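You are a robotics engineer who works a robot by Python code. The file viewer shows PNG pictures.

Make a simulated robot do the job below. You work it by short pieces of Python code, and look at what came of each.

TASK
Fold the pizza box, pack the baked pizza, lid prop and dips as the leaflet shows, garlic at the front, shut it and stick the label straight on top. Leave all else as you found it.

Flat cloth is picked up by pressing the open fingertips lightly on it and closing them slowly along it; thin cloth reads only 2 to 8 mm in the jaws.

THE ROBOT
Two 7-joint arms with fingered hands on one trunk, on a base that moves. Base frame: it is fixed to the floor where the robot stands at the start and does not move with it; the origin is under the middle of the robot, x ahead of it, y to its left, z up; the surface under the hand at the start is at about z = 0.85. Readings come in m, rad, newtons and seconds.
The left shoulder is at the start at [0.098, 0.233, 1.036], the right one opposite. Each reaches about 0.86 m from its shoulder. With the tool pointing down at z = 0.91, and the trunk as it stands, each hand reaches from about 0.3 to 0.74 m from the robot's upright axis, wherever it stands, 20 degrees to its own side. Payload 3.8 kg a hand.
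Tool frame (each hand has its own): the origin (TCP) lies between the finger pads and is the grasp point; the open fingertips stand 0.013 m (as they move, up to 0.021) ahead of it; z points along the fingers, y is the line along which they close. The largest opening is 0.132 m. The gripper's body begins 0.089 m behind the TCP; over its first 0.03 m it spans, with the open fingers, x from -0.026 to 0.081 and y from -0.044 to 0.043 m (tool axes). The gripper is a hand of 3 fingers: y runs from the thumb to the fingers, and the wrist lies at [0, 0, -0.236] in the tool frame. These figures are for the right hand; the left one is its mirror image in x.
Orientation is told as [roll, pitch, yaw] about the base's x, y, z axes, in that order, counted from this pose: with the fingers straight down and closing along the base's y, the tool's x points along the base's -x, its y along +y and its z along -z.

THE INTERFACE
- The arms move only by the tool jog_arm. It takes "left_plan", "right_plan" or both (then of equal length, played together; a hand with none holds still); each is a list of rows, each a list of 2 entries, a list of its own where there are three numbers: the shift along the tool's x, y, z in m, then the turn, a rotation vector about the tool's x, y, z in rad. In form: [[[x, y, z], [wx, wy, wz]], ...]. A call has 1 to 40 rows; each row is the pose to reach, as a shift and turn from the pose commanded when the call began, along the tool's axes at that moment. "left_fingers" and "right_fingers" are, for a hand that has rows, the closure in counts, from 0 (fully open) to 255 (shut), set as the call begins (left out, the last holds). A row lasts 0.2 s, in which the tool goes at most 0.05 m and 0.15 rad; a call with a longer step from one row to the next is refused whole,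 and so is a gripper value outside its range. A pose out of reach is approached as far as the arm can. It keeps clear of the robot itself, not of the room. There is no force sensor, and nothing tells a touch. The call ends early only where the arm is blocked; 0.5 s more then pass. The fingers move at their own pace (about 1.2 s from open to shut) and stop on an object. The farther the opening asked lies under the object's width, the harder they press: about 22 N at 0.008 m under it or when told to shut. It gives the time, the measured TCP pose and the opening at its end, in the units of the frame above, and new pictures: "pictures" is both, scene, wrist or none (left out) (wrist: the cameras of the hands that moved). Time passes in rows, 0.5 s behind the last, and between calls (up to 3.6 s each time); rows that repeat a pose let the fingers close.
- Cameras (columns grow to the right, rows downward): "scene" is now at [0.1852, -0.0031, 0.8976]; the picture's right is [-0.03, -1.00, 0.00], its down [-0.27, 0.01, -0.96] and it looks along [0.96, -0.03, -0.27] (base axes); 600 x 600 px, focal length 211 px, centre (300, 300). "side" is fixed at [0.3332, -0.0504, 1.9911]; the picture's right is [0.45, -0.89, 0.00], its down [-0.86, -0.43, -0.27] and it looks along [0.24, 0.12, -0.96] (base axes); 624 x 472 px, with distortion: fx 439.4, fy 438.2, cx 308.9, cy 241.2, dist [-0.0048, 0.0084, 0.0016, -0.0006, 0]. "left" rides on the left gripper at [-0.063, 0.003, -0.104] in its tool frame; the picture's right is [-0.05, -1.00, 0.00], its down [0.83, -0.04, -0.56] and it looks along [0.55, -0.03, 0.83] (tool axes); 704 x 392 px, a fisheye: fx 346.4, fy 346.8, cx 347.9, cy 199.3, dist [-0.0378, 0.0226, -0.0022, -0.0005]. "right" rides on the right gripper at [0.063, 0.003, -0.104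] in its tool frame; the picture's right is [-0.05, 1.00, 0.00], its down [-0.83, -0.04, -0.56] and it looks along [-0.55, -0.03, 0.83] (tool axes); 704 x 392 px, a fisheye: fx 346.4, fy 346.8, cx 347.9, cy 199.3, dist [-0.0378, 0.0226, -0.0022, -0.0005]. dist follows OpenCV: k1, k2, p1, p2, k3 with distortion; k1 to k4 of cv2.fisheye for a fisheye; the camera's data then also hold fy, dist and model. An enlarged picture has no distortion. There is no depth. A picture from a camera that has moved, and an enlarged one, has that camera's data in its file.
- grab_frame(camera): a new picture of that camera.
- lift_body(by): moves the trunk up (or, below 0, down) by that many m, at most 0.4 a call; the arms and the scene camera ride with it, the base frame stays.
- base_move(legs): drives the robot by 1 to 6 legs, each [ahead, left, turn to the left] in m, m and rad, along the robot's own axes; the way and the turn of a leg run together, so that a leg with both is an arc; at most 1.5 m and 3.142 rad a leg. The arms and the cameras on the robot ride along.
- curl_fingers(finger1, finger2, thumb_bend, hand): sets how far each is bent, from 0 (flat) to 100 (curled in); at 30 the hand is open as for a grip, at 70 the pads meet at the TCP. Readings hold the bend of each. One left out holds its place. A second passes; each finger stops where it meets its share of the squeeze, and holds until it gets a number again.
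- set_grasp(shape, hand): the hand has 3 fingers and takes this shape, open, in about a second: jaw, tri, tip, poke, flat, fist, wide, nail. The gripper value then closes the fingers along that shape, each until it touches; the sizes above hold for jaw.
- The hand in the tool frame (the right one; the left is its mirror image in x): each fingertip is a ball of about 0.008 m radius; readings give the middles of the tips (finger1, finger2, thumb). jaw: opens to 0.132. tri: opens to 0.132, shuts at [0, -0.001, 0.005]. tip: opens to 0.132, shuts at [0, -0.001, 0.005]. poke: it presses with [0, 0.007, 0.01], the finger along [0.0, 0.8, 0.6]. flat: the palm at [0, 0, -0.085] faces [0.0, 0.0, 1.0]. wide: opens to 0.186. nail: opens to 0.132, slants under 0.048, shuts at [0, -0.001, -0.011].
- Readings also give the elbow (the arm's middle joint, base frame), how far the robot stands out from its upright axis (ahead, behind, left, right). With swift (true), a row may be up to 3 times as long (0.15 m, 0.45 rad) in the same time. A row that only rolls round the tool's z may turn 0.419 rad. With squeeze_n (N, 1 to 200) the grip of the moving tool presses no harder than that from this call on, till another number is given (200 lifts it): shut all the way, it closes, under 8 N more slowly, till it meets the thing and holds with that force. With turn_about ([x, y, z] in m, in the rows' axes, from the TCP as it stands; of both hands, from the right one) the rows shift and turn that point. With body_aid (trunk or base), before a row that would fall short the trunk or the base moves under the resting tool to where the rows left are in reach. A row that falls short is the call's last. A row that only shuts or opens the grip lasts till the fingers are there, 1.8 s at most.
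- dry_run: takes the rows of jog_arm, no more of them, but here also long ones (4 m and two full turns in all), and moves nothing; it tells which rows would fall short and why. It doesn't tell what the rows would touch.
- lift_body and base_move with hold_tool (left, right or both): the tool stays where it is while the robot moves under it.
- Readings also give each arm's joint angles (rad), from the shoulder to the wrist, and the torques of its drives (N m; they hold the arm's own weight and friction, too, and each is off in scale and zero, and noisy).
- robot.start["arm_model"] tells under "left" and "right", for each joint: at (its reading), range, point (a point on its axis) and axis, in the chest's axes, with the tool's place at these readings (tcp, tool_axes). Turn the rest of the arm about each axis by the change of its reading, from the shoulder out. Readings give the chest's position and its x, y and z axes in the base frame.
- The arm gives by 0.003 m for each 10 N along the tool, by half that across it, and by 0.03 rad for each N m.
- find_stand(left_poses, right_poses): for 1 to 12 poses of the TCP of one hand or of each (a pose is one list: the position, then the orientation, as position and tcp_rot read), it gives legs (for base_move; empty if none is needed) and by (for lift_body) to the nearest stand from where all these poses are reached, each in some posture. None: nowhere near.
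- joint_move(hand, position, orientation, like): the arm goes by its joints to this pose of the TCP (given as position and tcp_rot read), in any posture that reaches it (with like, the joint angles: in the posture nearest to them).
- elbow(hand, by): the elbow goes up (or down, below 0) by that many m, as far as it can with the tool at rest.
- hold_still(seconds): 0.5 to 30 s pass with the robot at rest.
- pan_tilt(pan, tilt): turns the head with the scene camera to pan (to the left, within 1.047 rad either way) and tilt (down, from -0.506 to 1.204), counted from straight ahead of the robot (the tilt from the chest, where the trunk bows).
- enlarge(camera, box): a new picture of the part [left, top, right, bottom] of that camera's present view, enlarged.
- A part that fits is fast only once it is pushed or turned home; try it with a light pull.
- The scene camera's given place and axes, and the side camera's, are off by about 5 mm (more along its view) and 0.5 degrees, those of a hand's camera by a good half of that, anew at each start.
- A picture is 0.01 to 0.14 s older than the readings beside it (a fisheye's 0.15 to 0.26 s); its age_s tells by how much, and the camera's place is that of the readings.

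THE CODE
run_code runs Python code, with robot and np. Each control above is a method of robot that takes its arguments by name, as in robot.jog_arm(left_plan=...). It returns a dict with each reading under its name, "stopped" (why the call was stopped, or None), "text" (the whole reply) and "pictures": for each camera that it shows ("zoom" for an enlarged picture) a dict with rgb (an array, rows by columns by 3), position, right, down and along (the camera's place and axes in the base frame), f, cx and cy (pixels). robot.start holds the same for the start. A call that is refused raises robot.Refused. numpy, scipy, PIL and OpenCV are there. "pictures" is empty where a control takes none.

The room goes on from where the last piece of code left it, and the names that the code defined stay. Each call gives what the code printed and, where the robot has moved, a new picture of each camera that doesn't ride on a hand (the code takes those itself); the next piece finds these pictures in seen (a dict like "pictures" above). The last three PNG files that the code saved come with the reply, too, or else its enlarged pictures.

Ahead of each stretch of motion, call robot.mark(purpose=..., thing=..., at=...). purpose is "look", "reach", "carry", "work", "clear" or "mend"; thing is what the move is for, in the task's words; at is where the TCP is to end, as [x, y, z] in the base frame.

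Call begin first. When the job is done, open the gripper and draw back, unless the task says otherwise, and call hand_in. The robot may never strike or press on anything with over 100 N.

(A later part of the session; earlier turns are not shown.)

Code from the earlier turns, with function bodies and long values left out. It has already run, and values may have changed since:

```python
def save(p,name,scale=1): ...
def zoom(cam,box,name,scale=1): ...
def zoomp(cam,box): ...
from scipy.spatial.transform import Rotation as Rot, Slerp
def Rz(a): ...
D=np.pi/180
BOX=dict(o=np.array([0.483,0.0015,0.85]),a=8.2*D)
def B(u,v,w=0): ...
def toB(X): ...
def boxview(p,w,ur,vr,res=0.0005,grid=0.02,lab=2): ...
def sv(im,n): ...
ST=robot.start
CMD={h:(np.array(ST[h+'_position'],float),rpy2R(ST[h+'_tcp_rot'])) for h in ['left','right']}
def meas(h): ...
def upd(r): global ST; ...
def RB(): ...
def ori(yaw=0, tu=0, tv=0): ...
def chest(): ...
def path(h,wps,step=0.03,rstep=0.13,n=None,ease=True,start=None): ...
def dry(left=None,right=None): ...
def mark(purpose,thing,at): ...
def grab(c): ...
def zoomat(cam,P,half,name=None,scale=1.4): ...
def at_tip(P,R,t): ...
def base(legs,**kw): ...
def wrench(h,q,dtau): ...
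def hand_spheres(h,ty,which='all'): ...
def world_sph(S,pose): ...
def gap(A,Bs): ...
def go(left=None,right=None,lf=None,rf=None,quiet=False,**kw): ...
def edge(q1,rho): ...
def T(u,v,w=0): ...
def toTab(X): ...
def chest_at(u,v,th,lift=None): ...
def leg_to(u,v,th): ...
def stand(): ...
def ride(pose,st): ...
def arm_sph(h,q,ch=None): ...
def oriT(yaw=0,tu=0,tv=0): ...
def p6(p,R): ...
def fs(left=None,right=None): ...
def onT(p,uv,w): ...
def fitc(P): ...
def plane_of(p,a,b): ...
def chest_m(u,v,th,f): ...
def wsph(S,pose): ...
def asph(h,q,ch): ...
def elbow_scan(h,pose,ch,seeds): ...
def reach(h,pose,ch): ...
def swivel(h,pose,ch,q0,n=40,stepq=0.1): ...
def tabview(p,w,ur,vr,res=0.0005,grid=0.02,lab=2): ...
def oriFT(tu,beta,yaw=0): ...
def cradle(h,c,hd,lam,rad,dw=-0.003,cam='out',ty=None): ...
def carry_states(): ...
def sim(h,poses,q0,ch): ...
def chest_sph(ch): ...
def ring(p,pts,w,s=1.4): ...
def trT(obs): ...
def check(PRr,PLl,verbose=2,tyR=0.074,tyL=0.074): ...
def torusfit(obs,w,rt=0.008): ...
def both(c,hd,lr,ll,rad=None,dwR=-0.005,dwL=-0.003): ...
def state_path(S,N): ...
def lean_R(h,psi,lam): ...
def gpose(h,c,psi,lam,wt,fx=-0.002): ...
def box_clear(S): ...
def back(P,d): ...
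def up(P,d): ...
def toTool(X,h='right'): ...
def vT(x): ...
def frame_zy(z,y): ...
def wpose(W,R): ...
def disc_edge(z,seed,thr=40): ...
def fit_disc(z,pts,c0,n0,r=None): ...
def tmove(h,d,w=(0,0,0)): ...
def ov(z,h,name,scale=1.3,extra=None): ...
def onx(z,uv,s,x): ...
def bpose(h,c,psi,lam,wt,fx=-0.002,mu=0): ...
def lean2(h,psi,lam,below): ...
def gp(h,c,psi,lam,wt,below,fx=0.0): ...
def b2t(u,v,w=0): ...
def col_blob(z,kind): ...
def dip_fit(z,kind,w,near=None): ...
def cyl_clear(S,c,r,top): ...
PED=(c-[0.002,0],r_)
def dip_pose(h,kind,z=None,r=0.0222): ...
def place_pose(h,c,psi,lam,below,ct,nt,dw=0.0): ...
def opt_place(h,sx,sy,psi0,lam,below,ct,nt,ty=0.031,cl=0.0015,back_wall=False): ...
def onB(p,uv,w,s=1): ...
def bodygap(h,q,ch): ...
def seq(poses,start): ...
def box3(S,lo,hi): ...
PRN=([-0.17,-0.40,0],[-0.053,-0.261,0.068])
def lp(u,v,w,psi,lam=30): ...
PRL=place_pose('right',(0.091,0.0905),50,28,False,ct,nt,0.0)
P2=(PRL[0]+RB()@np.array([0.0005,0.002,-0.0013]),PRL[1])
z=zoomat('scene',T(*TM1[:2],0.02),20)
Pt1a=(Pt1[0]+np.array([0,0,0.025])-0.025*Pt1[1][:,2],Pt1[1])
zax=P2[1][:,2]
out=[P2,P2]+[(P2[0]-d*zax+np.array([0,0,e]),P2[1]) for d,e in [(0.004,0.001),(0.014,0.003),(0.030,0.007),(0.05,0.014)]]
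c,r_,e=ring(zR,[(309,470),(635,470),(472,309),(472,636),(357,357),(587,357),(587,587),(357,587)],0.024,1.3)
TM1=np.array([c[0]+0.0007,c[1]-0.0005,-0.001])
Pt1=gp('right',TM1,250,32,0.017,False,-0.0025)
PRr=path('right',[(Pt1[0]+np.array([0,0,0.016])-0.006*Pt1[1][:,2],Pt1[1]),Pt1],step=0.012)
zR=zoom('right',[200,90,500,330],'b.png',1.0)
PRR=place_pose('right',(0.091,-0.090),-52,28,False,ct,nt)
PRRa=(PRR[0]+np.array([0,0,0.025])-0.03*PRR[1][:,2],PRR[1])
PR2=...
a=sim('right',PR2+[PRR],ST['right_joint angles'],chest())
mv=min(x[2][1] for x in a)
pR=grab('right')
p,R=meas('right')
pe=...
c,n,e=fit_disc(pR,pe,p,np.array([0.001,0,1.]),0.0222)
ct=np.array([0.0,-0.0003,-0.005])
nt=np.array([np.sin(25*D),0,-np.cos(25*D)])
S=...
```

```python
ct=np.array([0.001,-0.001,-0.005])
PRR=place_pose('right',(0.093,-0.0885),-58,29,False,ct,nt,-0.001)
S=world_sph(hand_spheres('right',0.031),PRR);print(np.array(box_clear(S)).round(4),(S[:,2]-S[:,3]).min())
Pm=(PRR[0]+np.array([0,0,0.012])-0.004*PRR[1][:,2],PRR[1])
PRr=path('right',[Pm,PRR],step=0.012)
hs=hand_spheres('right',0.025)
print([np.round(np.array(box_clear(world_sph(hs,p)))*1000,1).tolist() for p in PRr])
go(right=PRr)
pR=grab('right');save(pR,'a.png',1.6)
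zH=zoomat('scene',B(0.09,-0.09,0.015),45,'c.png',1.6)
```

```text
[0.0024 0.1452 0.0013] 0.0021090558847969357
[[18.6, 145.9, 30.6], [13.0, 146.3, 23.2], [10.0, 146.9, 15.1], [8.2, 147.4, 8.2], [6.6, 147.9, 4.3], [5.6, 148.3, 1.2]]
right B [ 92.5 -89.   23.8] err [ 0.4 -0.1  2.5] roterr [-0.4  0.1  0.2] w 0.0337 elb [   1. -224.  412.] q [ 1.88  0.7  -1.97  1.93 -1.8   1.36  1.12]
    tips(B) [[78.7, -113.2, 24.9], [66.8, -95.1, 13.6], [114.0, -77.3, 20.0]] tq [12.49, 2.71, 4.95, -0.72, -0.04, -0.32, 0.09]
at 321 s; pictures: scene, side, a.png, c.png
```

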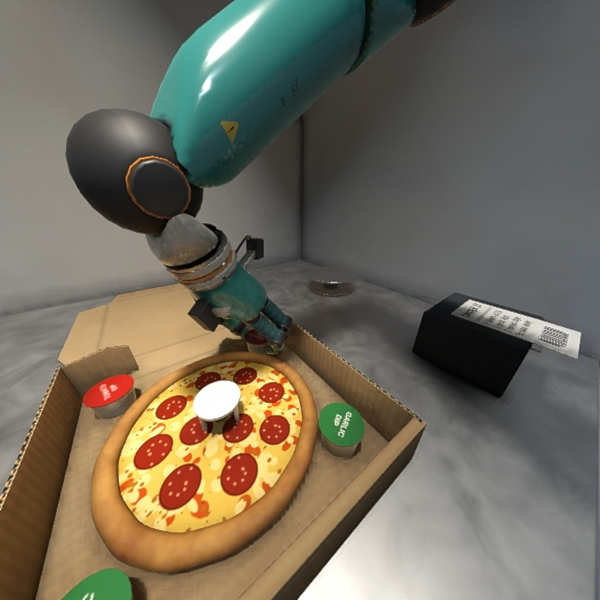

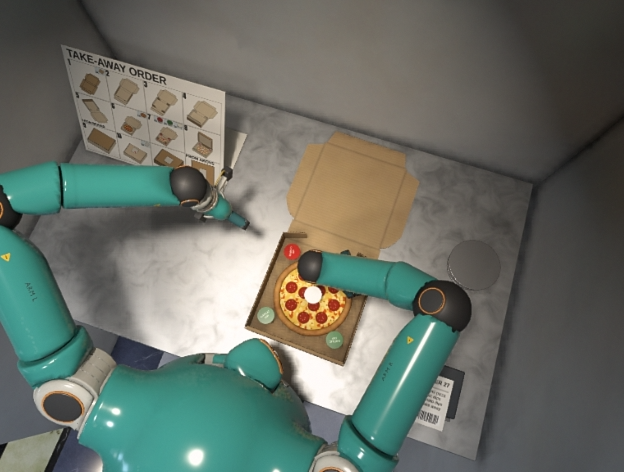

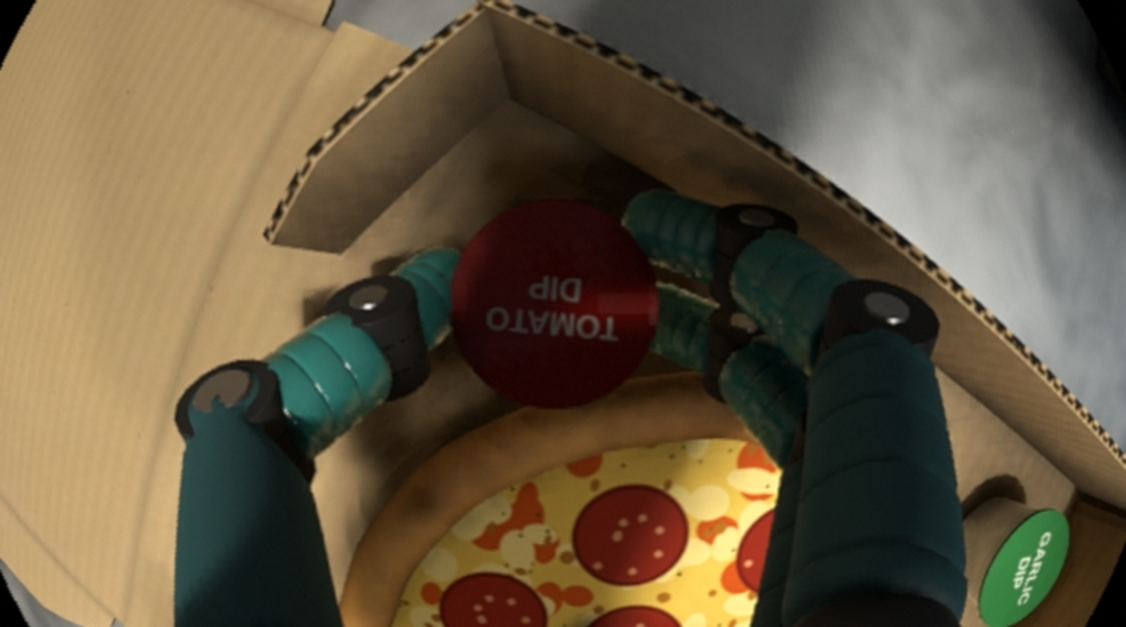

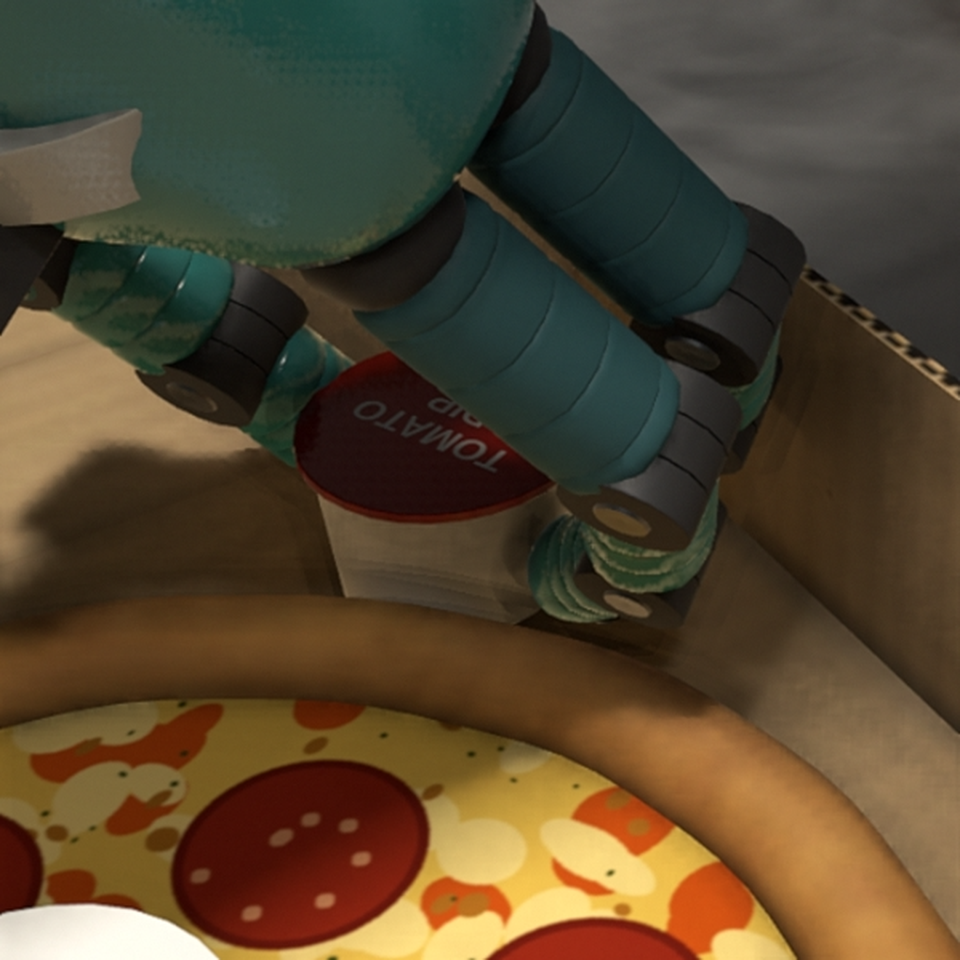

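```python
P2=(PRR[0]+RB()@np.array([0.0,0.0,-0.0003]),PRR[1])
zax=P2[1][:,2]
out=[P2,P2]+[(P2[0]-d*zax+np.array([0,0,e]),P2[1]) for d,e in [(0.004,0.002),(0.014,0.005),(0.030,0.010),(0.05,0.022)]]
mark('clear','tomato dip',out[-1][0])
go(right=out,rf=168)
pR=grab('right');save(pR,'a.png',1.6)
Z1=zoomat('side',T(0.30,0.0,0.0),95)
sv(boxview(Z1,0.002,(0.10,0.52),(-0.2,0.2),0.00045,0.01),'b.png')
```

```text
right B [ 78.7 -66.6  88.2] err [-0.5  1.7  1.5] roterr [-0.1  0.   0.4] w 0.0445 elb [ -10. -223.  450.] q [ 1.99  0.73 -1.88  2.   -1.66  1.45  1.11]
    tips(B) [[60.4, -93.8, 89.6], [48.3, -77.0, 76.8], [105.5, -50.8, 85.2]] tq [14.03, 3.55, 5.36, -1.3, -0.14, 0.47, 0.03]
at 323 s; pictures: scene, side, a.png, b.png
```

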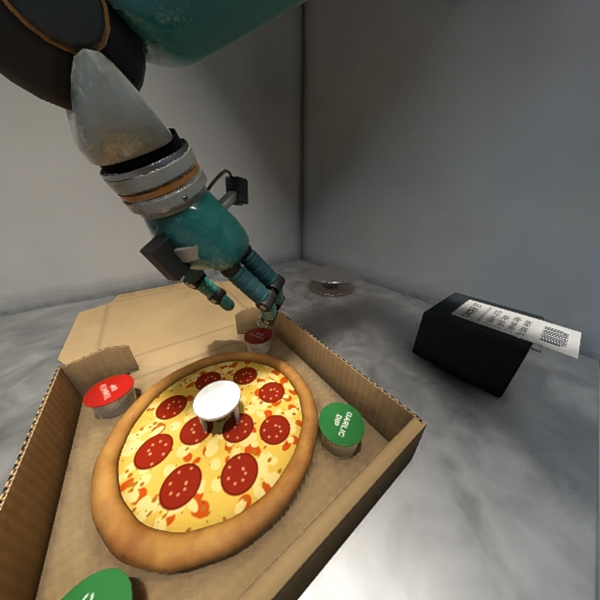

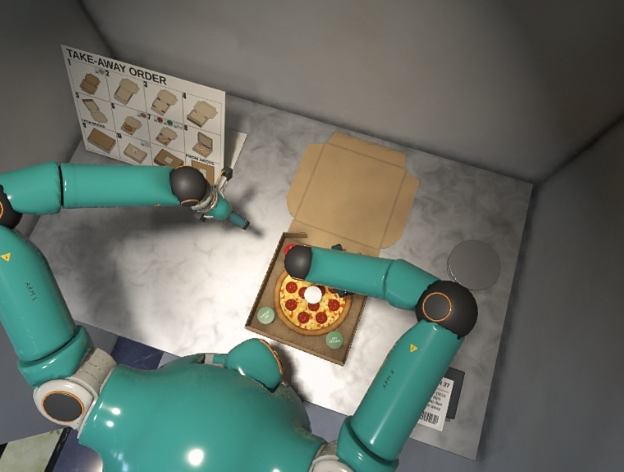

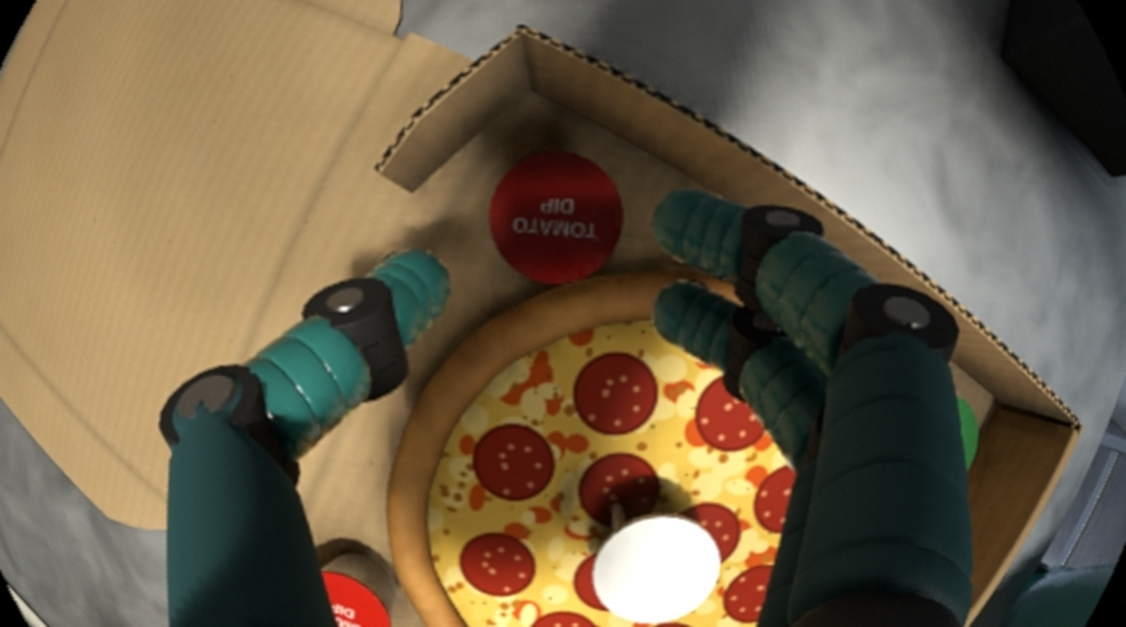

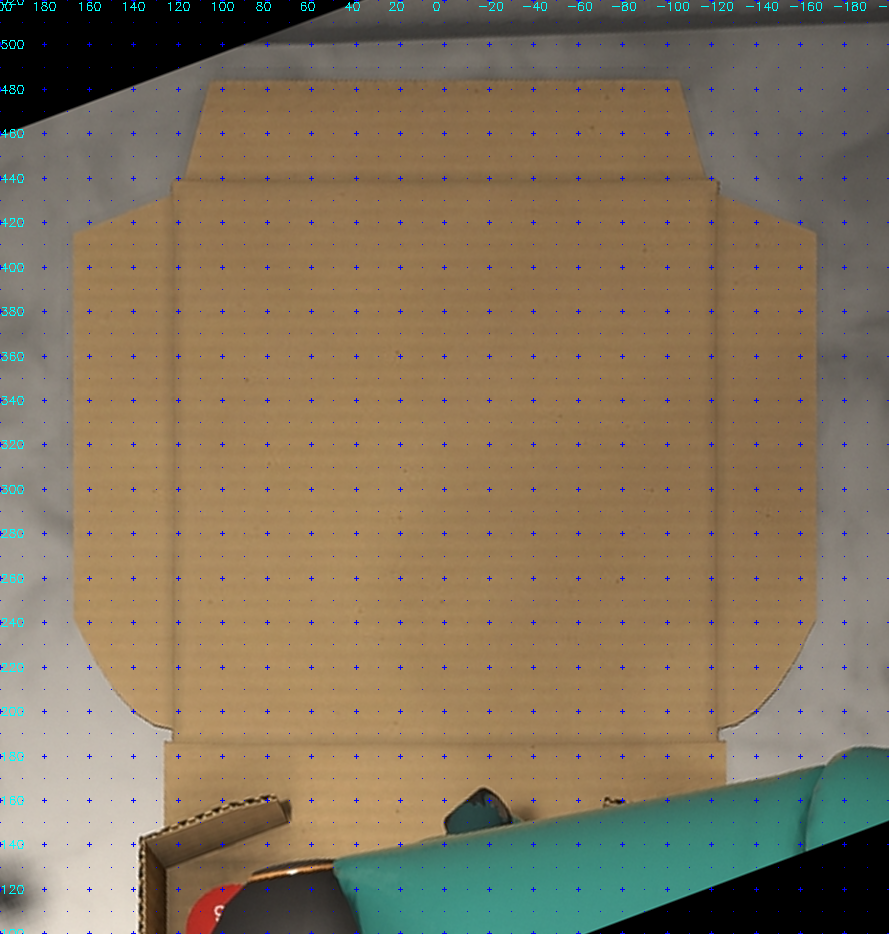

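```python
SG={'left':1,'right':-1}
def nailR(h,tilt,lean=2.0):
    return ori(0 if h=='left' else 180,lean,-SG[h]*tilt)
NT={h:np.array([0,0.018,-0.0025]) for h in SG}
UF=0.258
def flap_cmd(h,th,tilt,Fr=None,M=0.35,cl=0.00062,cv=0.00038,dv=0,dw=0):
    t=th*D;Ft=M*min(max(th,0)/62,1)/0.045
    if Fr is None: Fr=np.interp(th,[0,30,60,90,135],[7.5,7.5,6,3,3])
    v=0.1225+0.0447*np.cos(t)+0.001*np.sin(t);w=0.0015+0.0447*np.sin(t)-0.001*np.cos(t)
    Fv=-Ft*np.sin(t)-Fr*np.cos(t);Fw=Ft*np.cos(t)-Fr*np.sin(t)
    return at_tip(B(UF,SG[h]*(v+cl*Fv+dv),w+cv*Fw+dw),nailR(h,tilt),NT[h])
st=(-0.325,0.012,-2);ch=chest_m(*st,1)
for th,ti in [(0,6),(45,6),(90,9),(135,14)]:
    PL_,PR_=flap_cmd('left',th,ti),flap_cmd('right',th,ti)
    print(th,toB(PL_[0]).round(4),toB(PR_[0]).round(4),round(reach('left',PL_,ch)[0],3),round(reach('right',PR_,ch)[0],3))
r=fs([flap_cmd('left',0,6),flap_cmd('left',135,14)],[flap_cmd('right',0,6),flap_cmd('right',135,14)])
```

```text
0 [ 0.2581  0.1444 -0.0001] [ 0.2581 -0.1444 -0.0001] 0.564 0.568
45 [0.2581 0.1312 0.0315] [ 0.2581 -0.1312  0.0315] 0.559 0.564
90 [0.2581 0.1005 0.0454] [ 0.2581 -0.1005  0.0454] 0.56 0.565
135 [0.2581 0.0714 0.0328] [ 0.2581 -0.0714  0.0328] 0.564 0.57
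stand [-0.34   0.097] -0.3 by -0.2 []
at 323 s; pictures: scene, side
```

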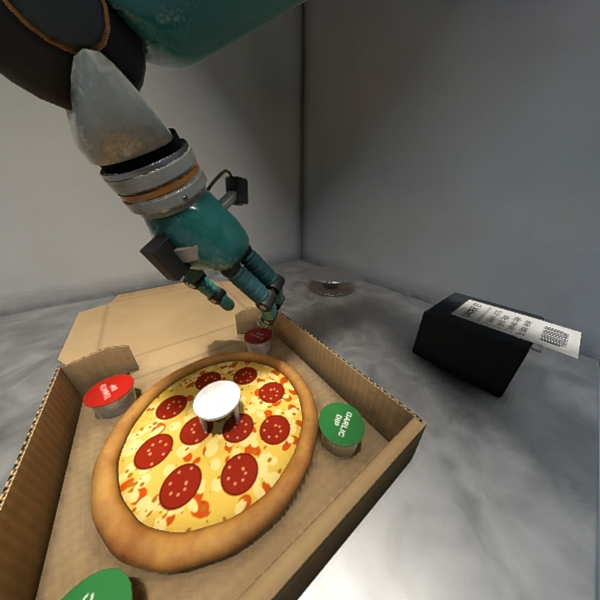

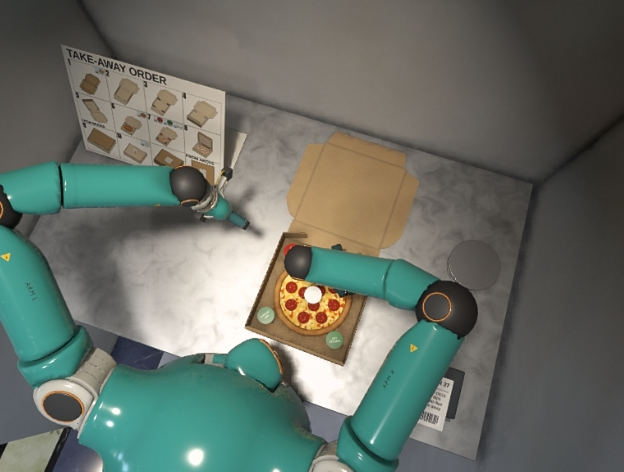

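```python
def nail_at(h,v,w,tilt=6,u=None): return at_tip(B(UF if u is None else u,SG[h]*v,w),nailR(h,tilt),NT[h])
mark('reach','pizza box lid side flaps',nail_at('right',0.174,0.015)[0])
r=base([leg_to(-0.338,0.018,-2)])
r=upd(robot.set_grasp(shape='nail',hand='right'))
S_=Slerp([0,1],Rot.from_matrix([CMD['right'][1],nailR('right',6)]))
PRr=path('right',[(B(0.19,-0.165,0.085),S_(0.6).as_matrix()),nail_at('right',0.176,0.04),nail_at('right',0.175,0.018)],step=0.03)
S2=Slerp([0,1],Rot.from_matrix([CMD['left'][1],nailR('left',6)]))
PLl=path('left',[(B(0.20,0.16,0.11),S2(0.6).as_matrix()),nail_at('left',0.176,0.045),nail_at('left',0.175,0.018)],n=len(PRr))
print(toB(CMD['right'][0]),toB(CMD['left'][0]),ST['right_fingertips'])
check(PRr,PLl,2,0.03,0.03)
r=dry(left=PLl,right=PRr)
```

```text
stopped: None
stand [-0.335  0.019] -2.4 out [0.51, 0.28, 0.463, 0.372]
[ 0.07791067 -0.16028706  0.0866    ] [0.09835797 0.15133911 0.1708    ] [[0.0123, 0.0731, 0.0051], [-0.0115, 0.0731, 0.004], [0.0004, -0.0738, 0.0048]]
0 R e0.000 d0.393 [-0.022 -0.308  0.45 ] [ 2.   0.8 -1.9  2.  -1.7  1.4  1. ] | L e0.000 d0.402 [-0.07  0.39  0.54] [ 2.3  1.1 -2.2  1.9 -1.1  0.9 -0.8] gap 0.146 body 0.129 minv -0.360
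2 R e0.000 d0.411 [-0.028 -0.329  0.446] [ 2.   0.8 -1.9  1.9 -1.7  1.3  0.7] | L e0.000 d0.437 [-0.06  0.38  0.52] [ 2.2  1.  -2.2  1.8 -1.1  0.9 -0.9] gap 0.178 body 0.146 minv -0.381
4 R e0.000 d0.441 [-0.032 -0.346  0.436] [ 1.9  0.9 -1.8  1.8 -1.6  1.2  0.3] | L e0.000 d0.477 [-0.03  0.37  0.49] [ 2.1  0.9 -2.1  1.6 -1.   0.9 -0.9] gap 0.202 body 0.152 minv -0.398
6 R e0.000 d0.485 [-0.029 -0.351  0.418] [ 1.8  0.9 -1.8  1.6 -1.5  1.1 -0.2] | L e0.000 d0.520 [-0.01  0.35  0.46] [ 2.   0.8 -2.1  1.4 -0.9  1.  -1. ] gap 0.198 body 0.146 minv -0.403
8 R e0.000 d0.542 [-0.015 -0.333  0.382] [ 1.7  0.8 -1.7  1.3 -1.3  1.2 -0.6] | L e0.000 d0.560 [0.01 0.32 0.42] [ 1.9  0.7 -2.1  1.1 -0.9  1.  -1.1] gap 0.195 body 0.139 minv -0.385
10 R e0.000 d0.576 [-0.005 -0.312  0.349] [ 1.7  0.7 -1.6  1.  -1.3  1.2 -1. ] | L e0.000 d0.574 [0.02 0.31 0.39] [ 1.8  0.7 -2.1  1.  -0.9  1.  -1.1] gap 0.194 body 0.138 minv -0.364
11 R e0.000 d0.579 [-0.004 -0.308  0.337] [ 1.6  0.7 -1.6  1.  -1.3  1.2 -1. ] | L e0.000 d0.577 [0.02 0.31 0.38] [ 1.8  0.7 -2.1  1.  -0.9  1.  -1.1] gap 0.192 body 0.138 minv -0.361
dry: every row is in reach
at 326 s; pictures: scene, side
```

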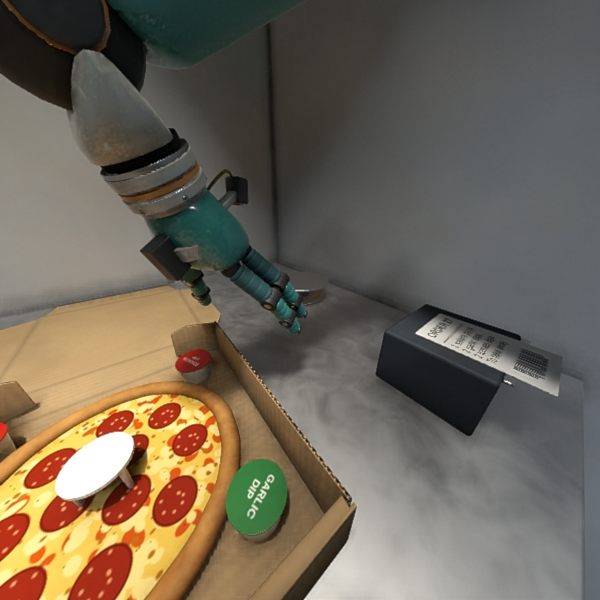

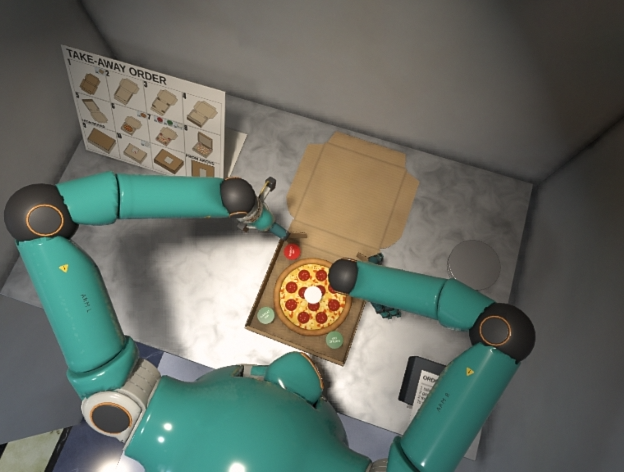

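```python
mark('look','pizza box lid',CMD['right'][0])
r=upd(robot.pan_tilt(pan=0.0,tilt=0.2))
mark('reach','pizza box lid side flaps',PRr[-1][0])
go(left=PLl,right=PRr,lf=200,rf=200,squeeze_n=200)
print(ST['left_fingertips'],ST['right_fingertips'])
pL=zoomp('left',[190,40,520,300]);pR=zoomp('right',[190,40,520,300])
a=boxview(pL,0.002,(0.20,0.32),(0.10,0.21),0.0002,0.01);b=boxview(pR,0.002,(0.20,0.32),(-0.21,-0.10),0.0002,0.01)
sv(np.hstack([a,b]),'a.png')
z1=zoomat('scene',B(UF,0.16,0.012),32);z2=zoomat('scene',B(UF,-0.16,0.012),32)
sv(np.hstack([z1['rgb'],z2['rgb']]),'b.png')
```

```text
left B [259.6 155.4  16.7] err [ 1.5 -1.4 -0.7] roterr [ 0.  -0.1 -0. ] w 0.0292 elb [  3. 296. 379.] q [ 1.79  0.65 -2.05  1.01 -0.9   0.99 -1.09]
    tips(B) [[270.9, 178.2, 25.8], [247.2, 177.9, 25.4], [259.4, 133.8, 31.3]] tq [19.34, 4.84, 2.42, -0.69, -0.31, -0.01, -0.3]
right B [ 259.7 -156.5   19.3] err [1.6 0.4 1.9] roterr [0.2 0.1 0.2] w 0.03 elb [   2. -326.  334.] q [ 1.62  0.66 -1.62  0.98 -1.28  1.18 -0.98]
    tips(B) [[271.7, -180.2, 27.9], [247.3, -179.5, 28.1], [259.4, -134.7, 34.1]] tq [17.81, 4.95, 5.39, -1.51, 0.0, -0.04, 0.06]
[[-0.0117, 0.0217, -0.011], [0.012, 0.0215, -0.0114], [-0.0003, -0.023, -0.0123]] [[0.0123, 0.0227, -0.0107], [-0.0121, 0.0219, -0.0116], [0.0002, -0.0232, -0.0124]]
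at 330 s; pictures: scene, side, a.png, b.png
```

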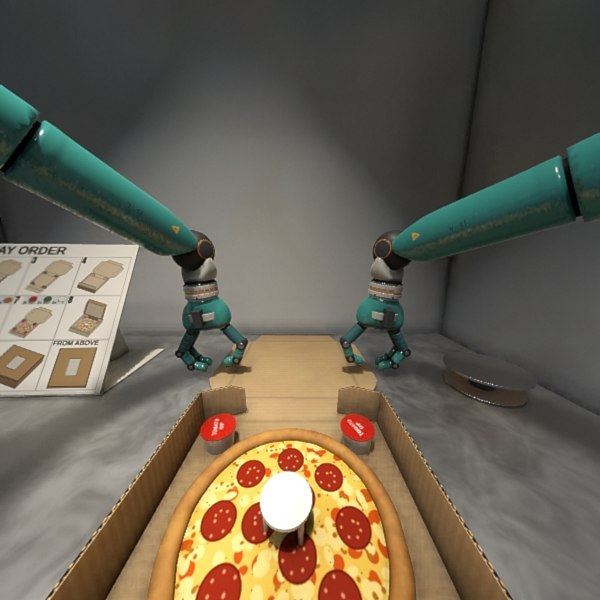

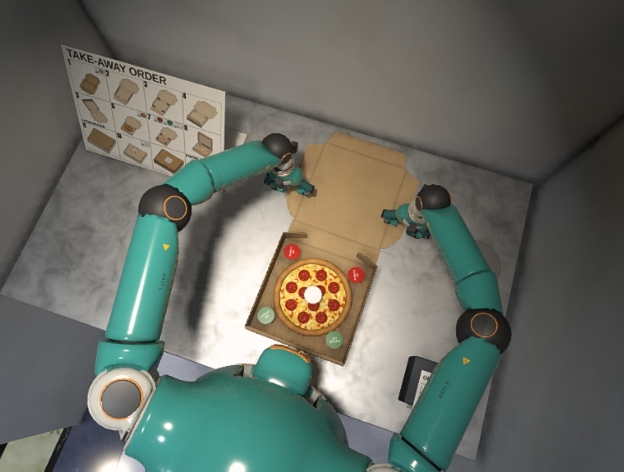

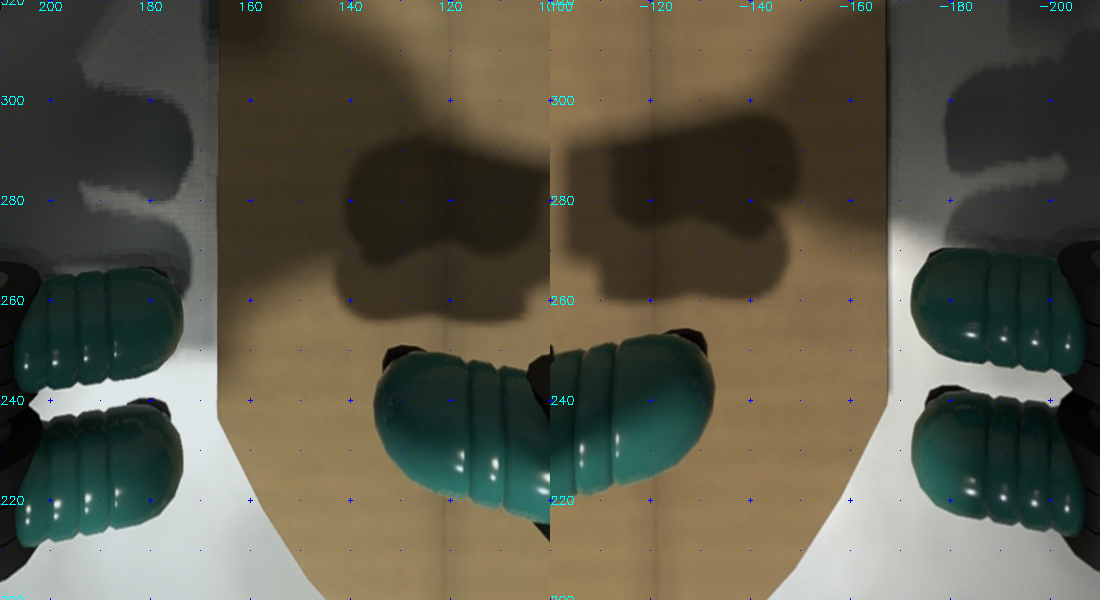

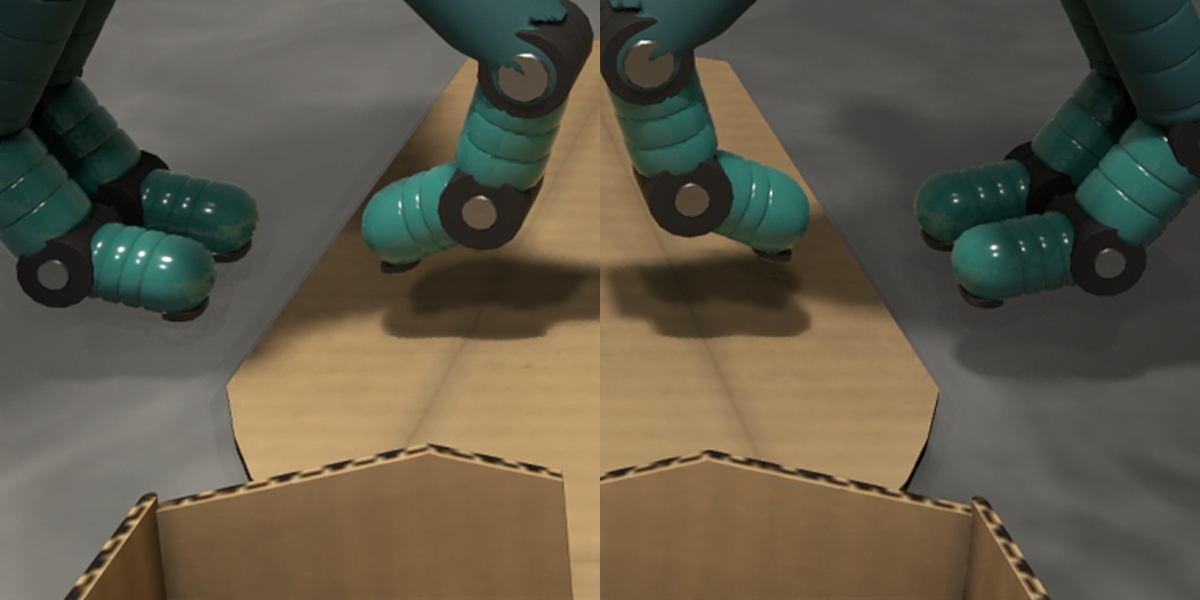

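```python
def nailpt(h):
    p,R=meas(h);f=np.array(ST[h+'_fingertips'][:2]).mean(0);return toB(p+R@(f+np.array([0,-0.004,0.0088])))
def nail_state():
    for h in ('left','right'):
        x=nailpt(h);v=abs(x[1]+0.0005)-0.1225;w=x[2]-0.0015
        print(h,'nail',(x*1000).round(1),'rho %.1f th %.1f'%(np.hypot(v,w)*1000,np.arctan2(w,v)/D),'err',(Rz(-BOX['a'])@(meas(h)[0]-CMD[h][0])*1000).round(1),'w',ST[h+'_gripper_width'],'F',wrench(h,ST[h+'_joint angles'],np.array(ST[h+'_joint torques'])-TQ0[h]))
def flapview(name='b.png',half=36,v=0.14,w=0.02):
    z1=zoomat('scene',B(UF,v,w),half);z2=zoomat('scene',B(UF,-v,w),half)
    sv(np.hstack([z1['rgb'],z2['rgb']]),name)
def handview(name='a.png'):
    sv(np.hstack([zoomp('left',[170,100,480,330])['rgb'],zoomp('right',[220,100,530,330])['rgb']]),name)
TQ0={h:np.array(ST[h+'_joint torques']) for h in SG}
DW={'left':-0.0008,'right':-0.0022}
mark('work','pizza box lid side flaps',flap_cmd('right',0,6)[0])
go(left=[nail_at('left',0.1735,0.008),nail_at('left',0.172,0.002),nail_at('left',0.171,DW['left'])],right=[nail_at('right',0.1735,0.007),nail_at('right',0.172,0.001),nail_at('right',0.171,DW['right'])],quiet=True)
nail_state()
go(left=[nail_at('left',v,DW['left']) for v in (0.168,0.165,0.1625)],right=[nail_at('right',v,DW['right']) for v in (0.168,0.165,0.1625)],quiet=True)
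nail_state();flapview();handview()
```

```text
left nail [258.8 173.1   0.1] rho 51.1 th -1.6 err [1.  2.5 0.9] w 0.0293 F [-0.5  0.9  2.7]
right nail [ 259.  -170.7   -0.6] rho 47.7 th -2.5 err [0.9 0.6 1.8] w 0.03 F [ 0.4 -0.8  2.2]
left nail [258.3 167.1  -0.3] rho 45.2 th -2.2 err [0.8 3.  0.7] w 0.03 F [-0.6  5.3  5.3]
right nail [ 260.1 -167.3   -0.5] rho 44.4 th -2.6 err [ 1.5 -2.1  2.1] w 0.0304 F [-1.4 -6.3  5.2]
at 332 s; pictures: scene, side, b.png, a.png
```

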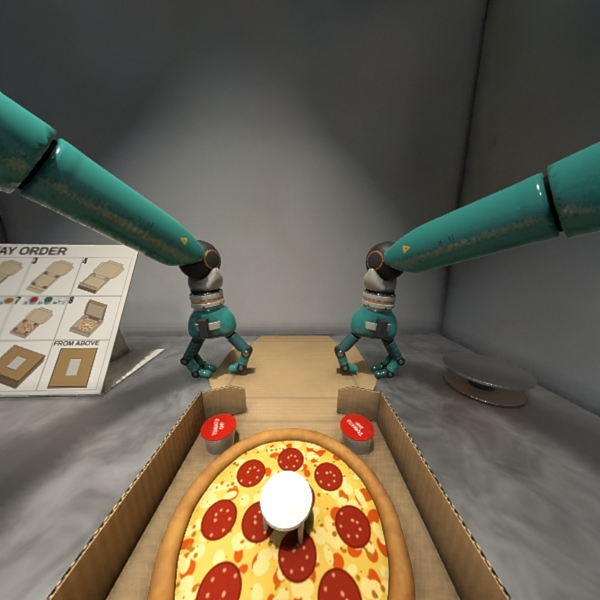

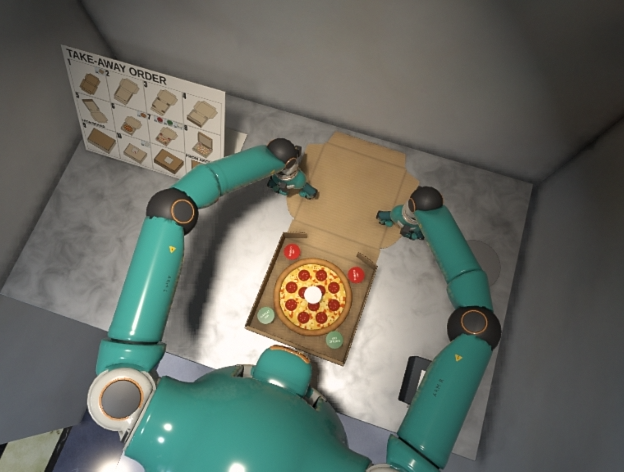

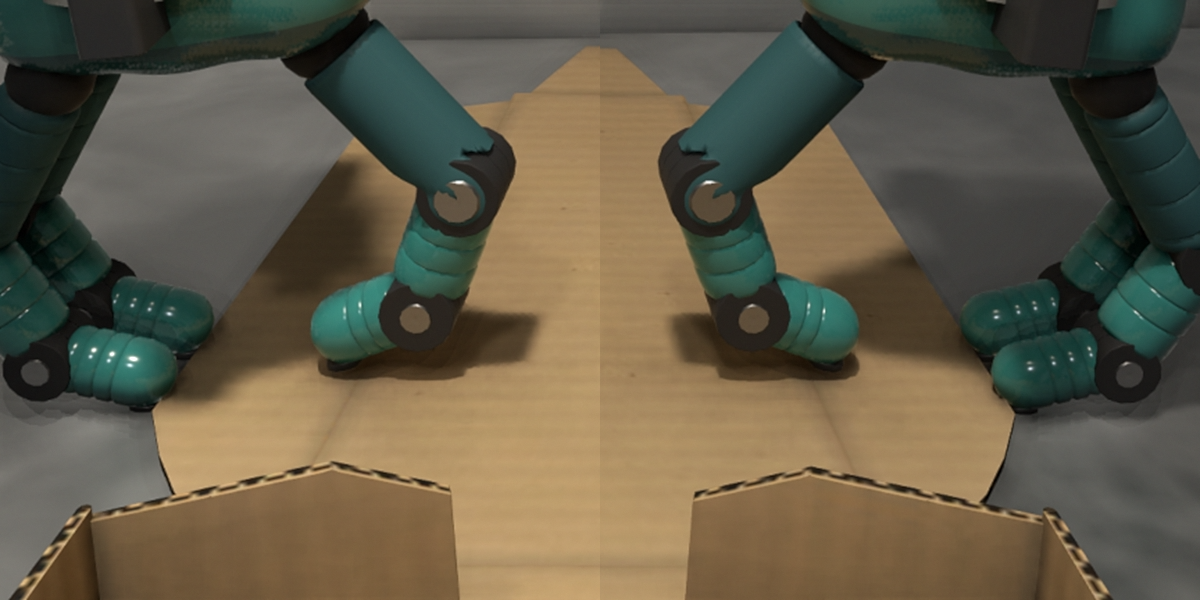

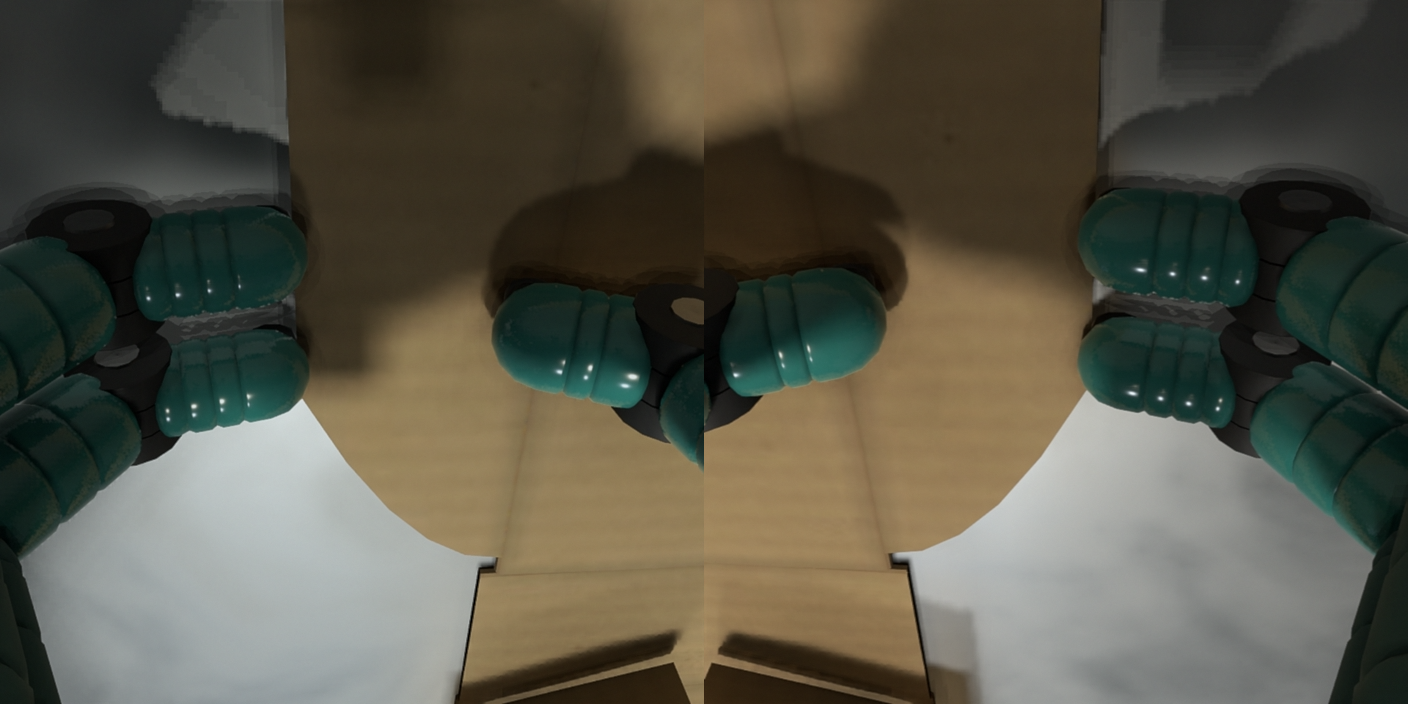

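```python
DW={'left':-0.0008,'right':-0.0022}
def fold_rows(ths,tilts=None,Fr=None,**kw):
    tl=tilts or [np.interp(t,[0,60,90,135],[6,6,9,14]) for t in ths]
    return {h:[flap_cmd(h,t,ti,Fr=Fr,dw=DW[h],**kw) for t,ti in zip(ths,tl)] for h in SG}
mark('work','pizza box lid side flaps',flap_cmd('right',135,14)[0])
F=fold_rows([0,4,10,17,25],Fr=8.5)
go(left=F['left'],right=F['right'],quiet=True)
nail_state();flapview();handview()
```

```text
left nail [259.3 166.7  15. ] rho 46.7 th 16.8 err [ 1.   6.  -1.7] w 0.0304 F [-1.1 10.7 -1.2]
right nail [ 259.2 -164.1   15.9] rho 43.6 th 19.3 err [ 0.9 -4.8  0.4] w 0.0295 F [  0.6 -11.   -1.5]
at 334 s; pictures: scene, side, b.png, a.png
```

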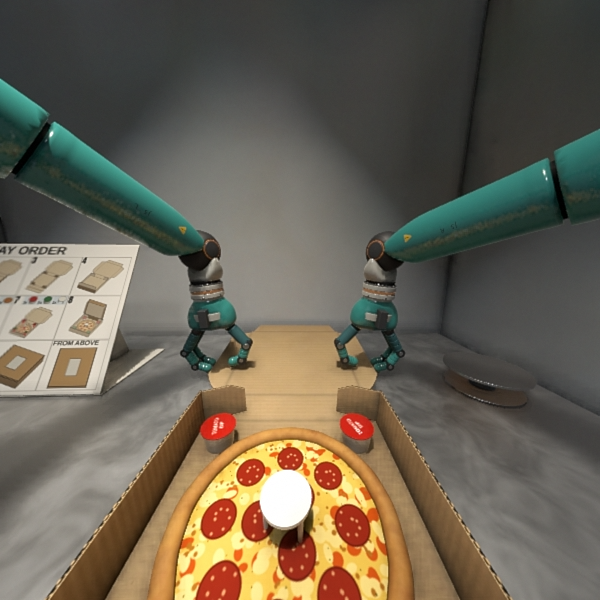

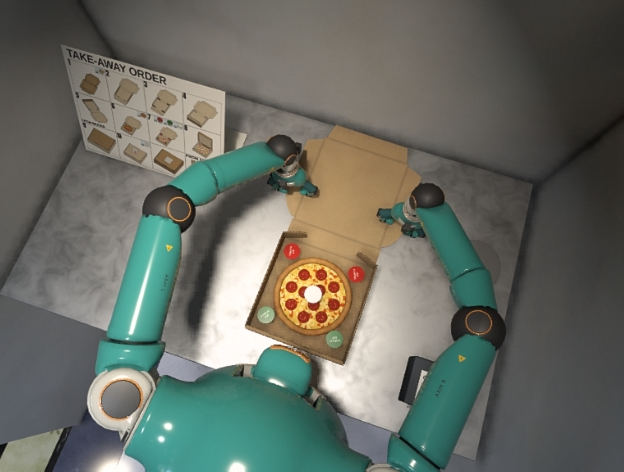

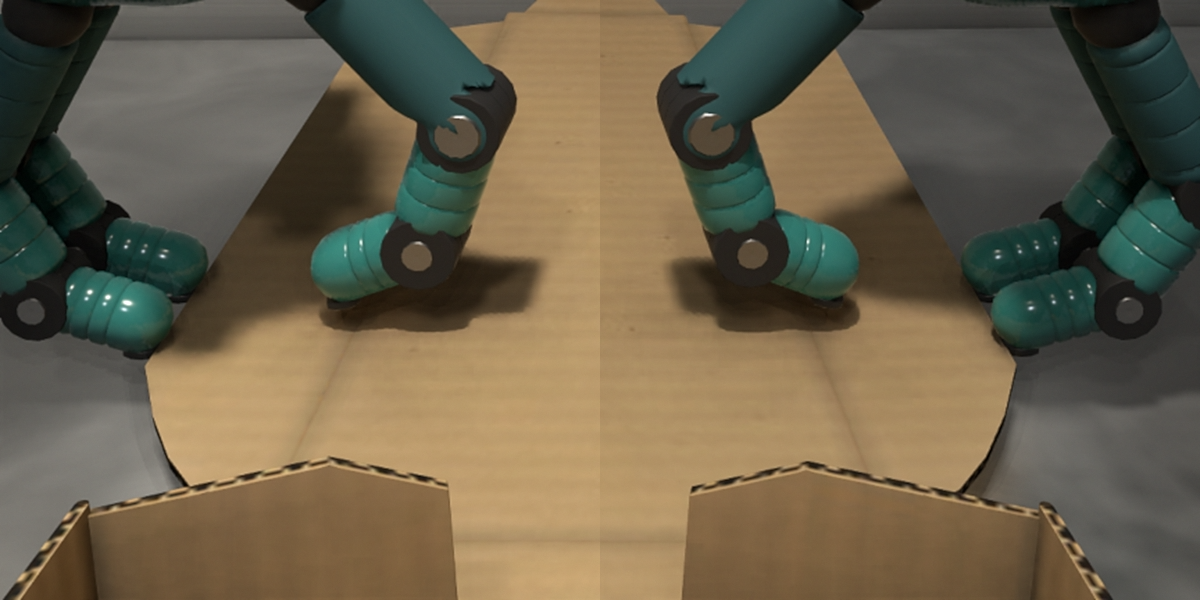

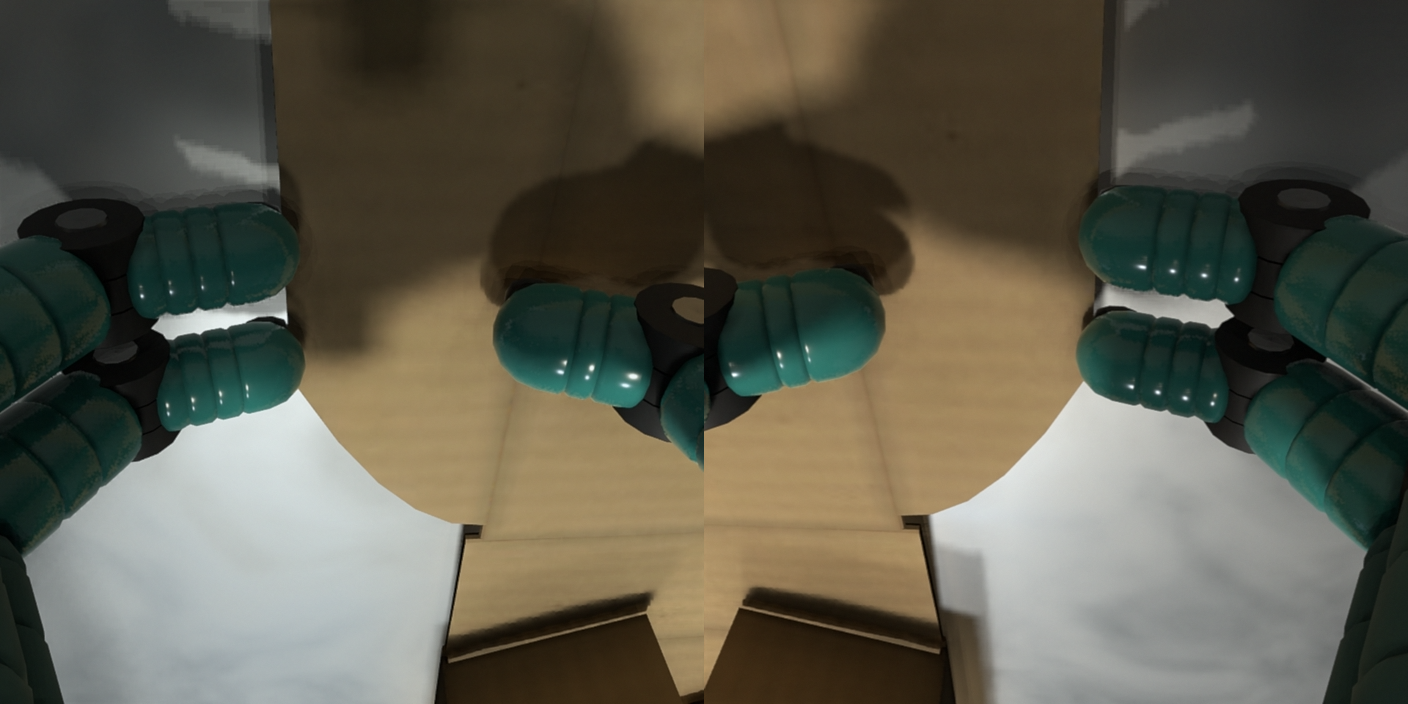

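```python
F=fold_rows([25,25,26,27],tilts=[1,-4,-8,-11],Fr=8.5)
print([round(gap(wsph(hand_spheres('right',0.022),a),wsph(hand_spheres('left',0.022),b)),3) for a,b in zip(F['right'],F['left'])])
r=dry(left=F['left'],right=F['right'])
go(left=F['left'],right=F['right'],quiet=True)
nail_state();flapview();handview()
```

```text
[0.159, 0.147, 0.114, 0.09]
dry: every row is in reach
left nail [258.2 153.8  18.4] rho 36.0 th 28.1 err [ 0.4  0.9 -2.4] w 0.0262 F [-0.4 -1.6 -1.2]
right nail [ 258.3 -153.2   20.5] rho 35.7 th 32.3 err [0.4 0.  1.3] w 0.0253 F [-0.1  1.6  0.7]
at 335 s; pictures: scene, side, b.png, a.png
```

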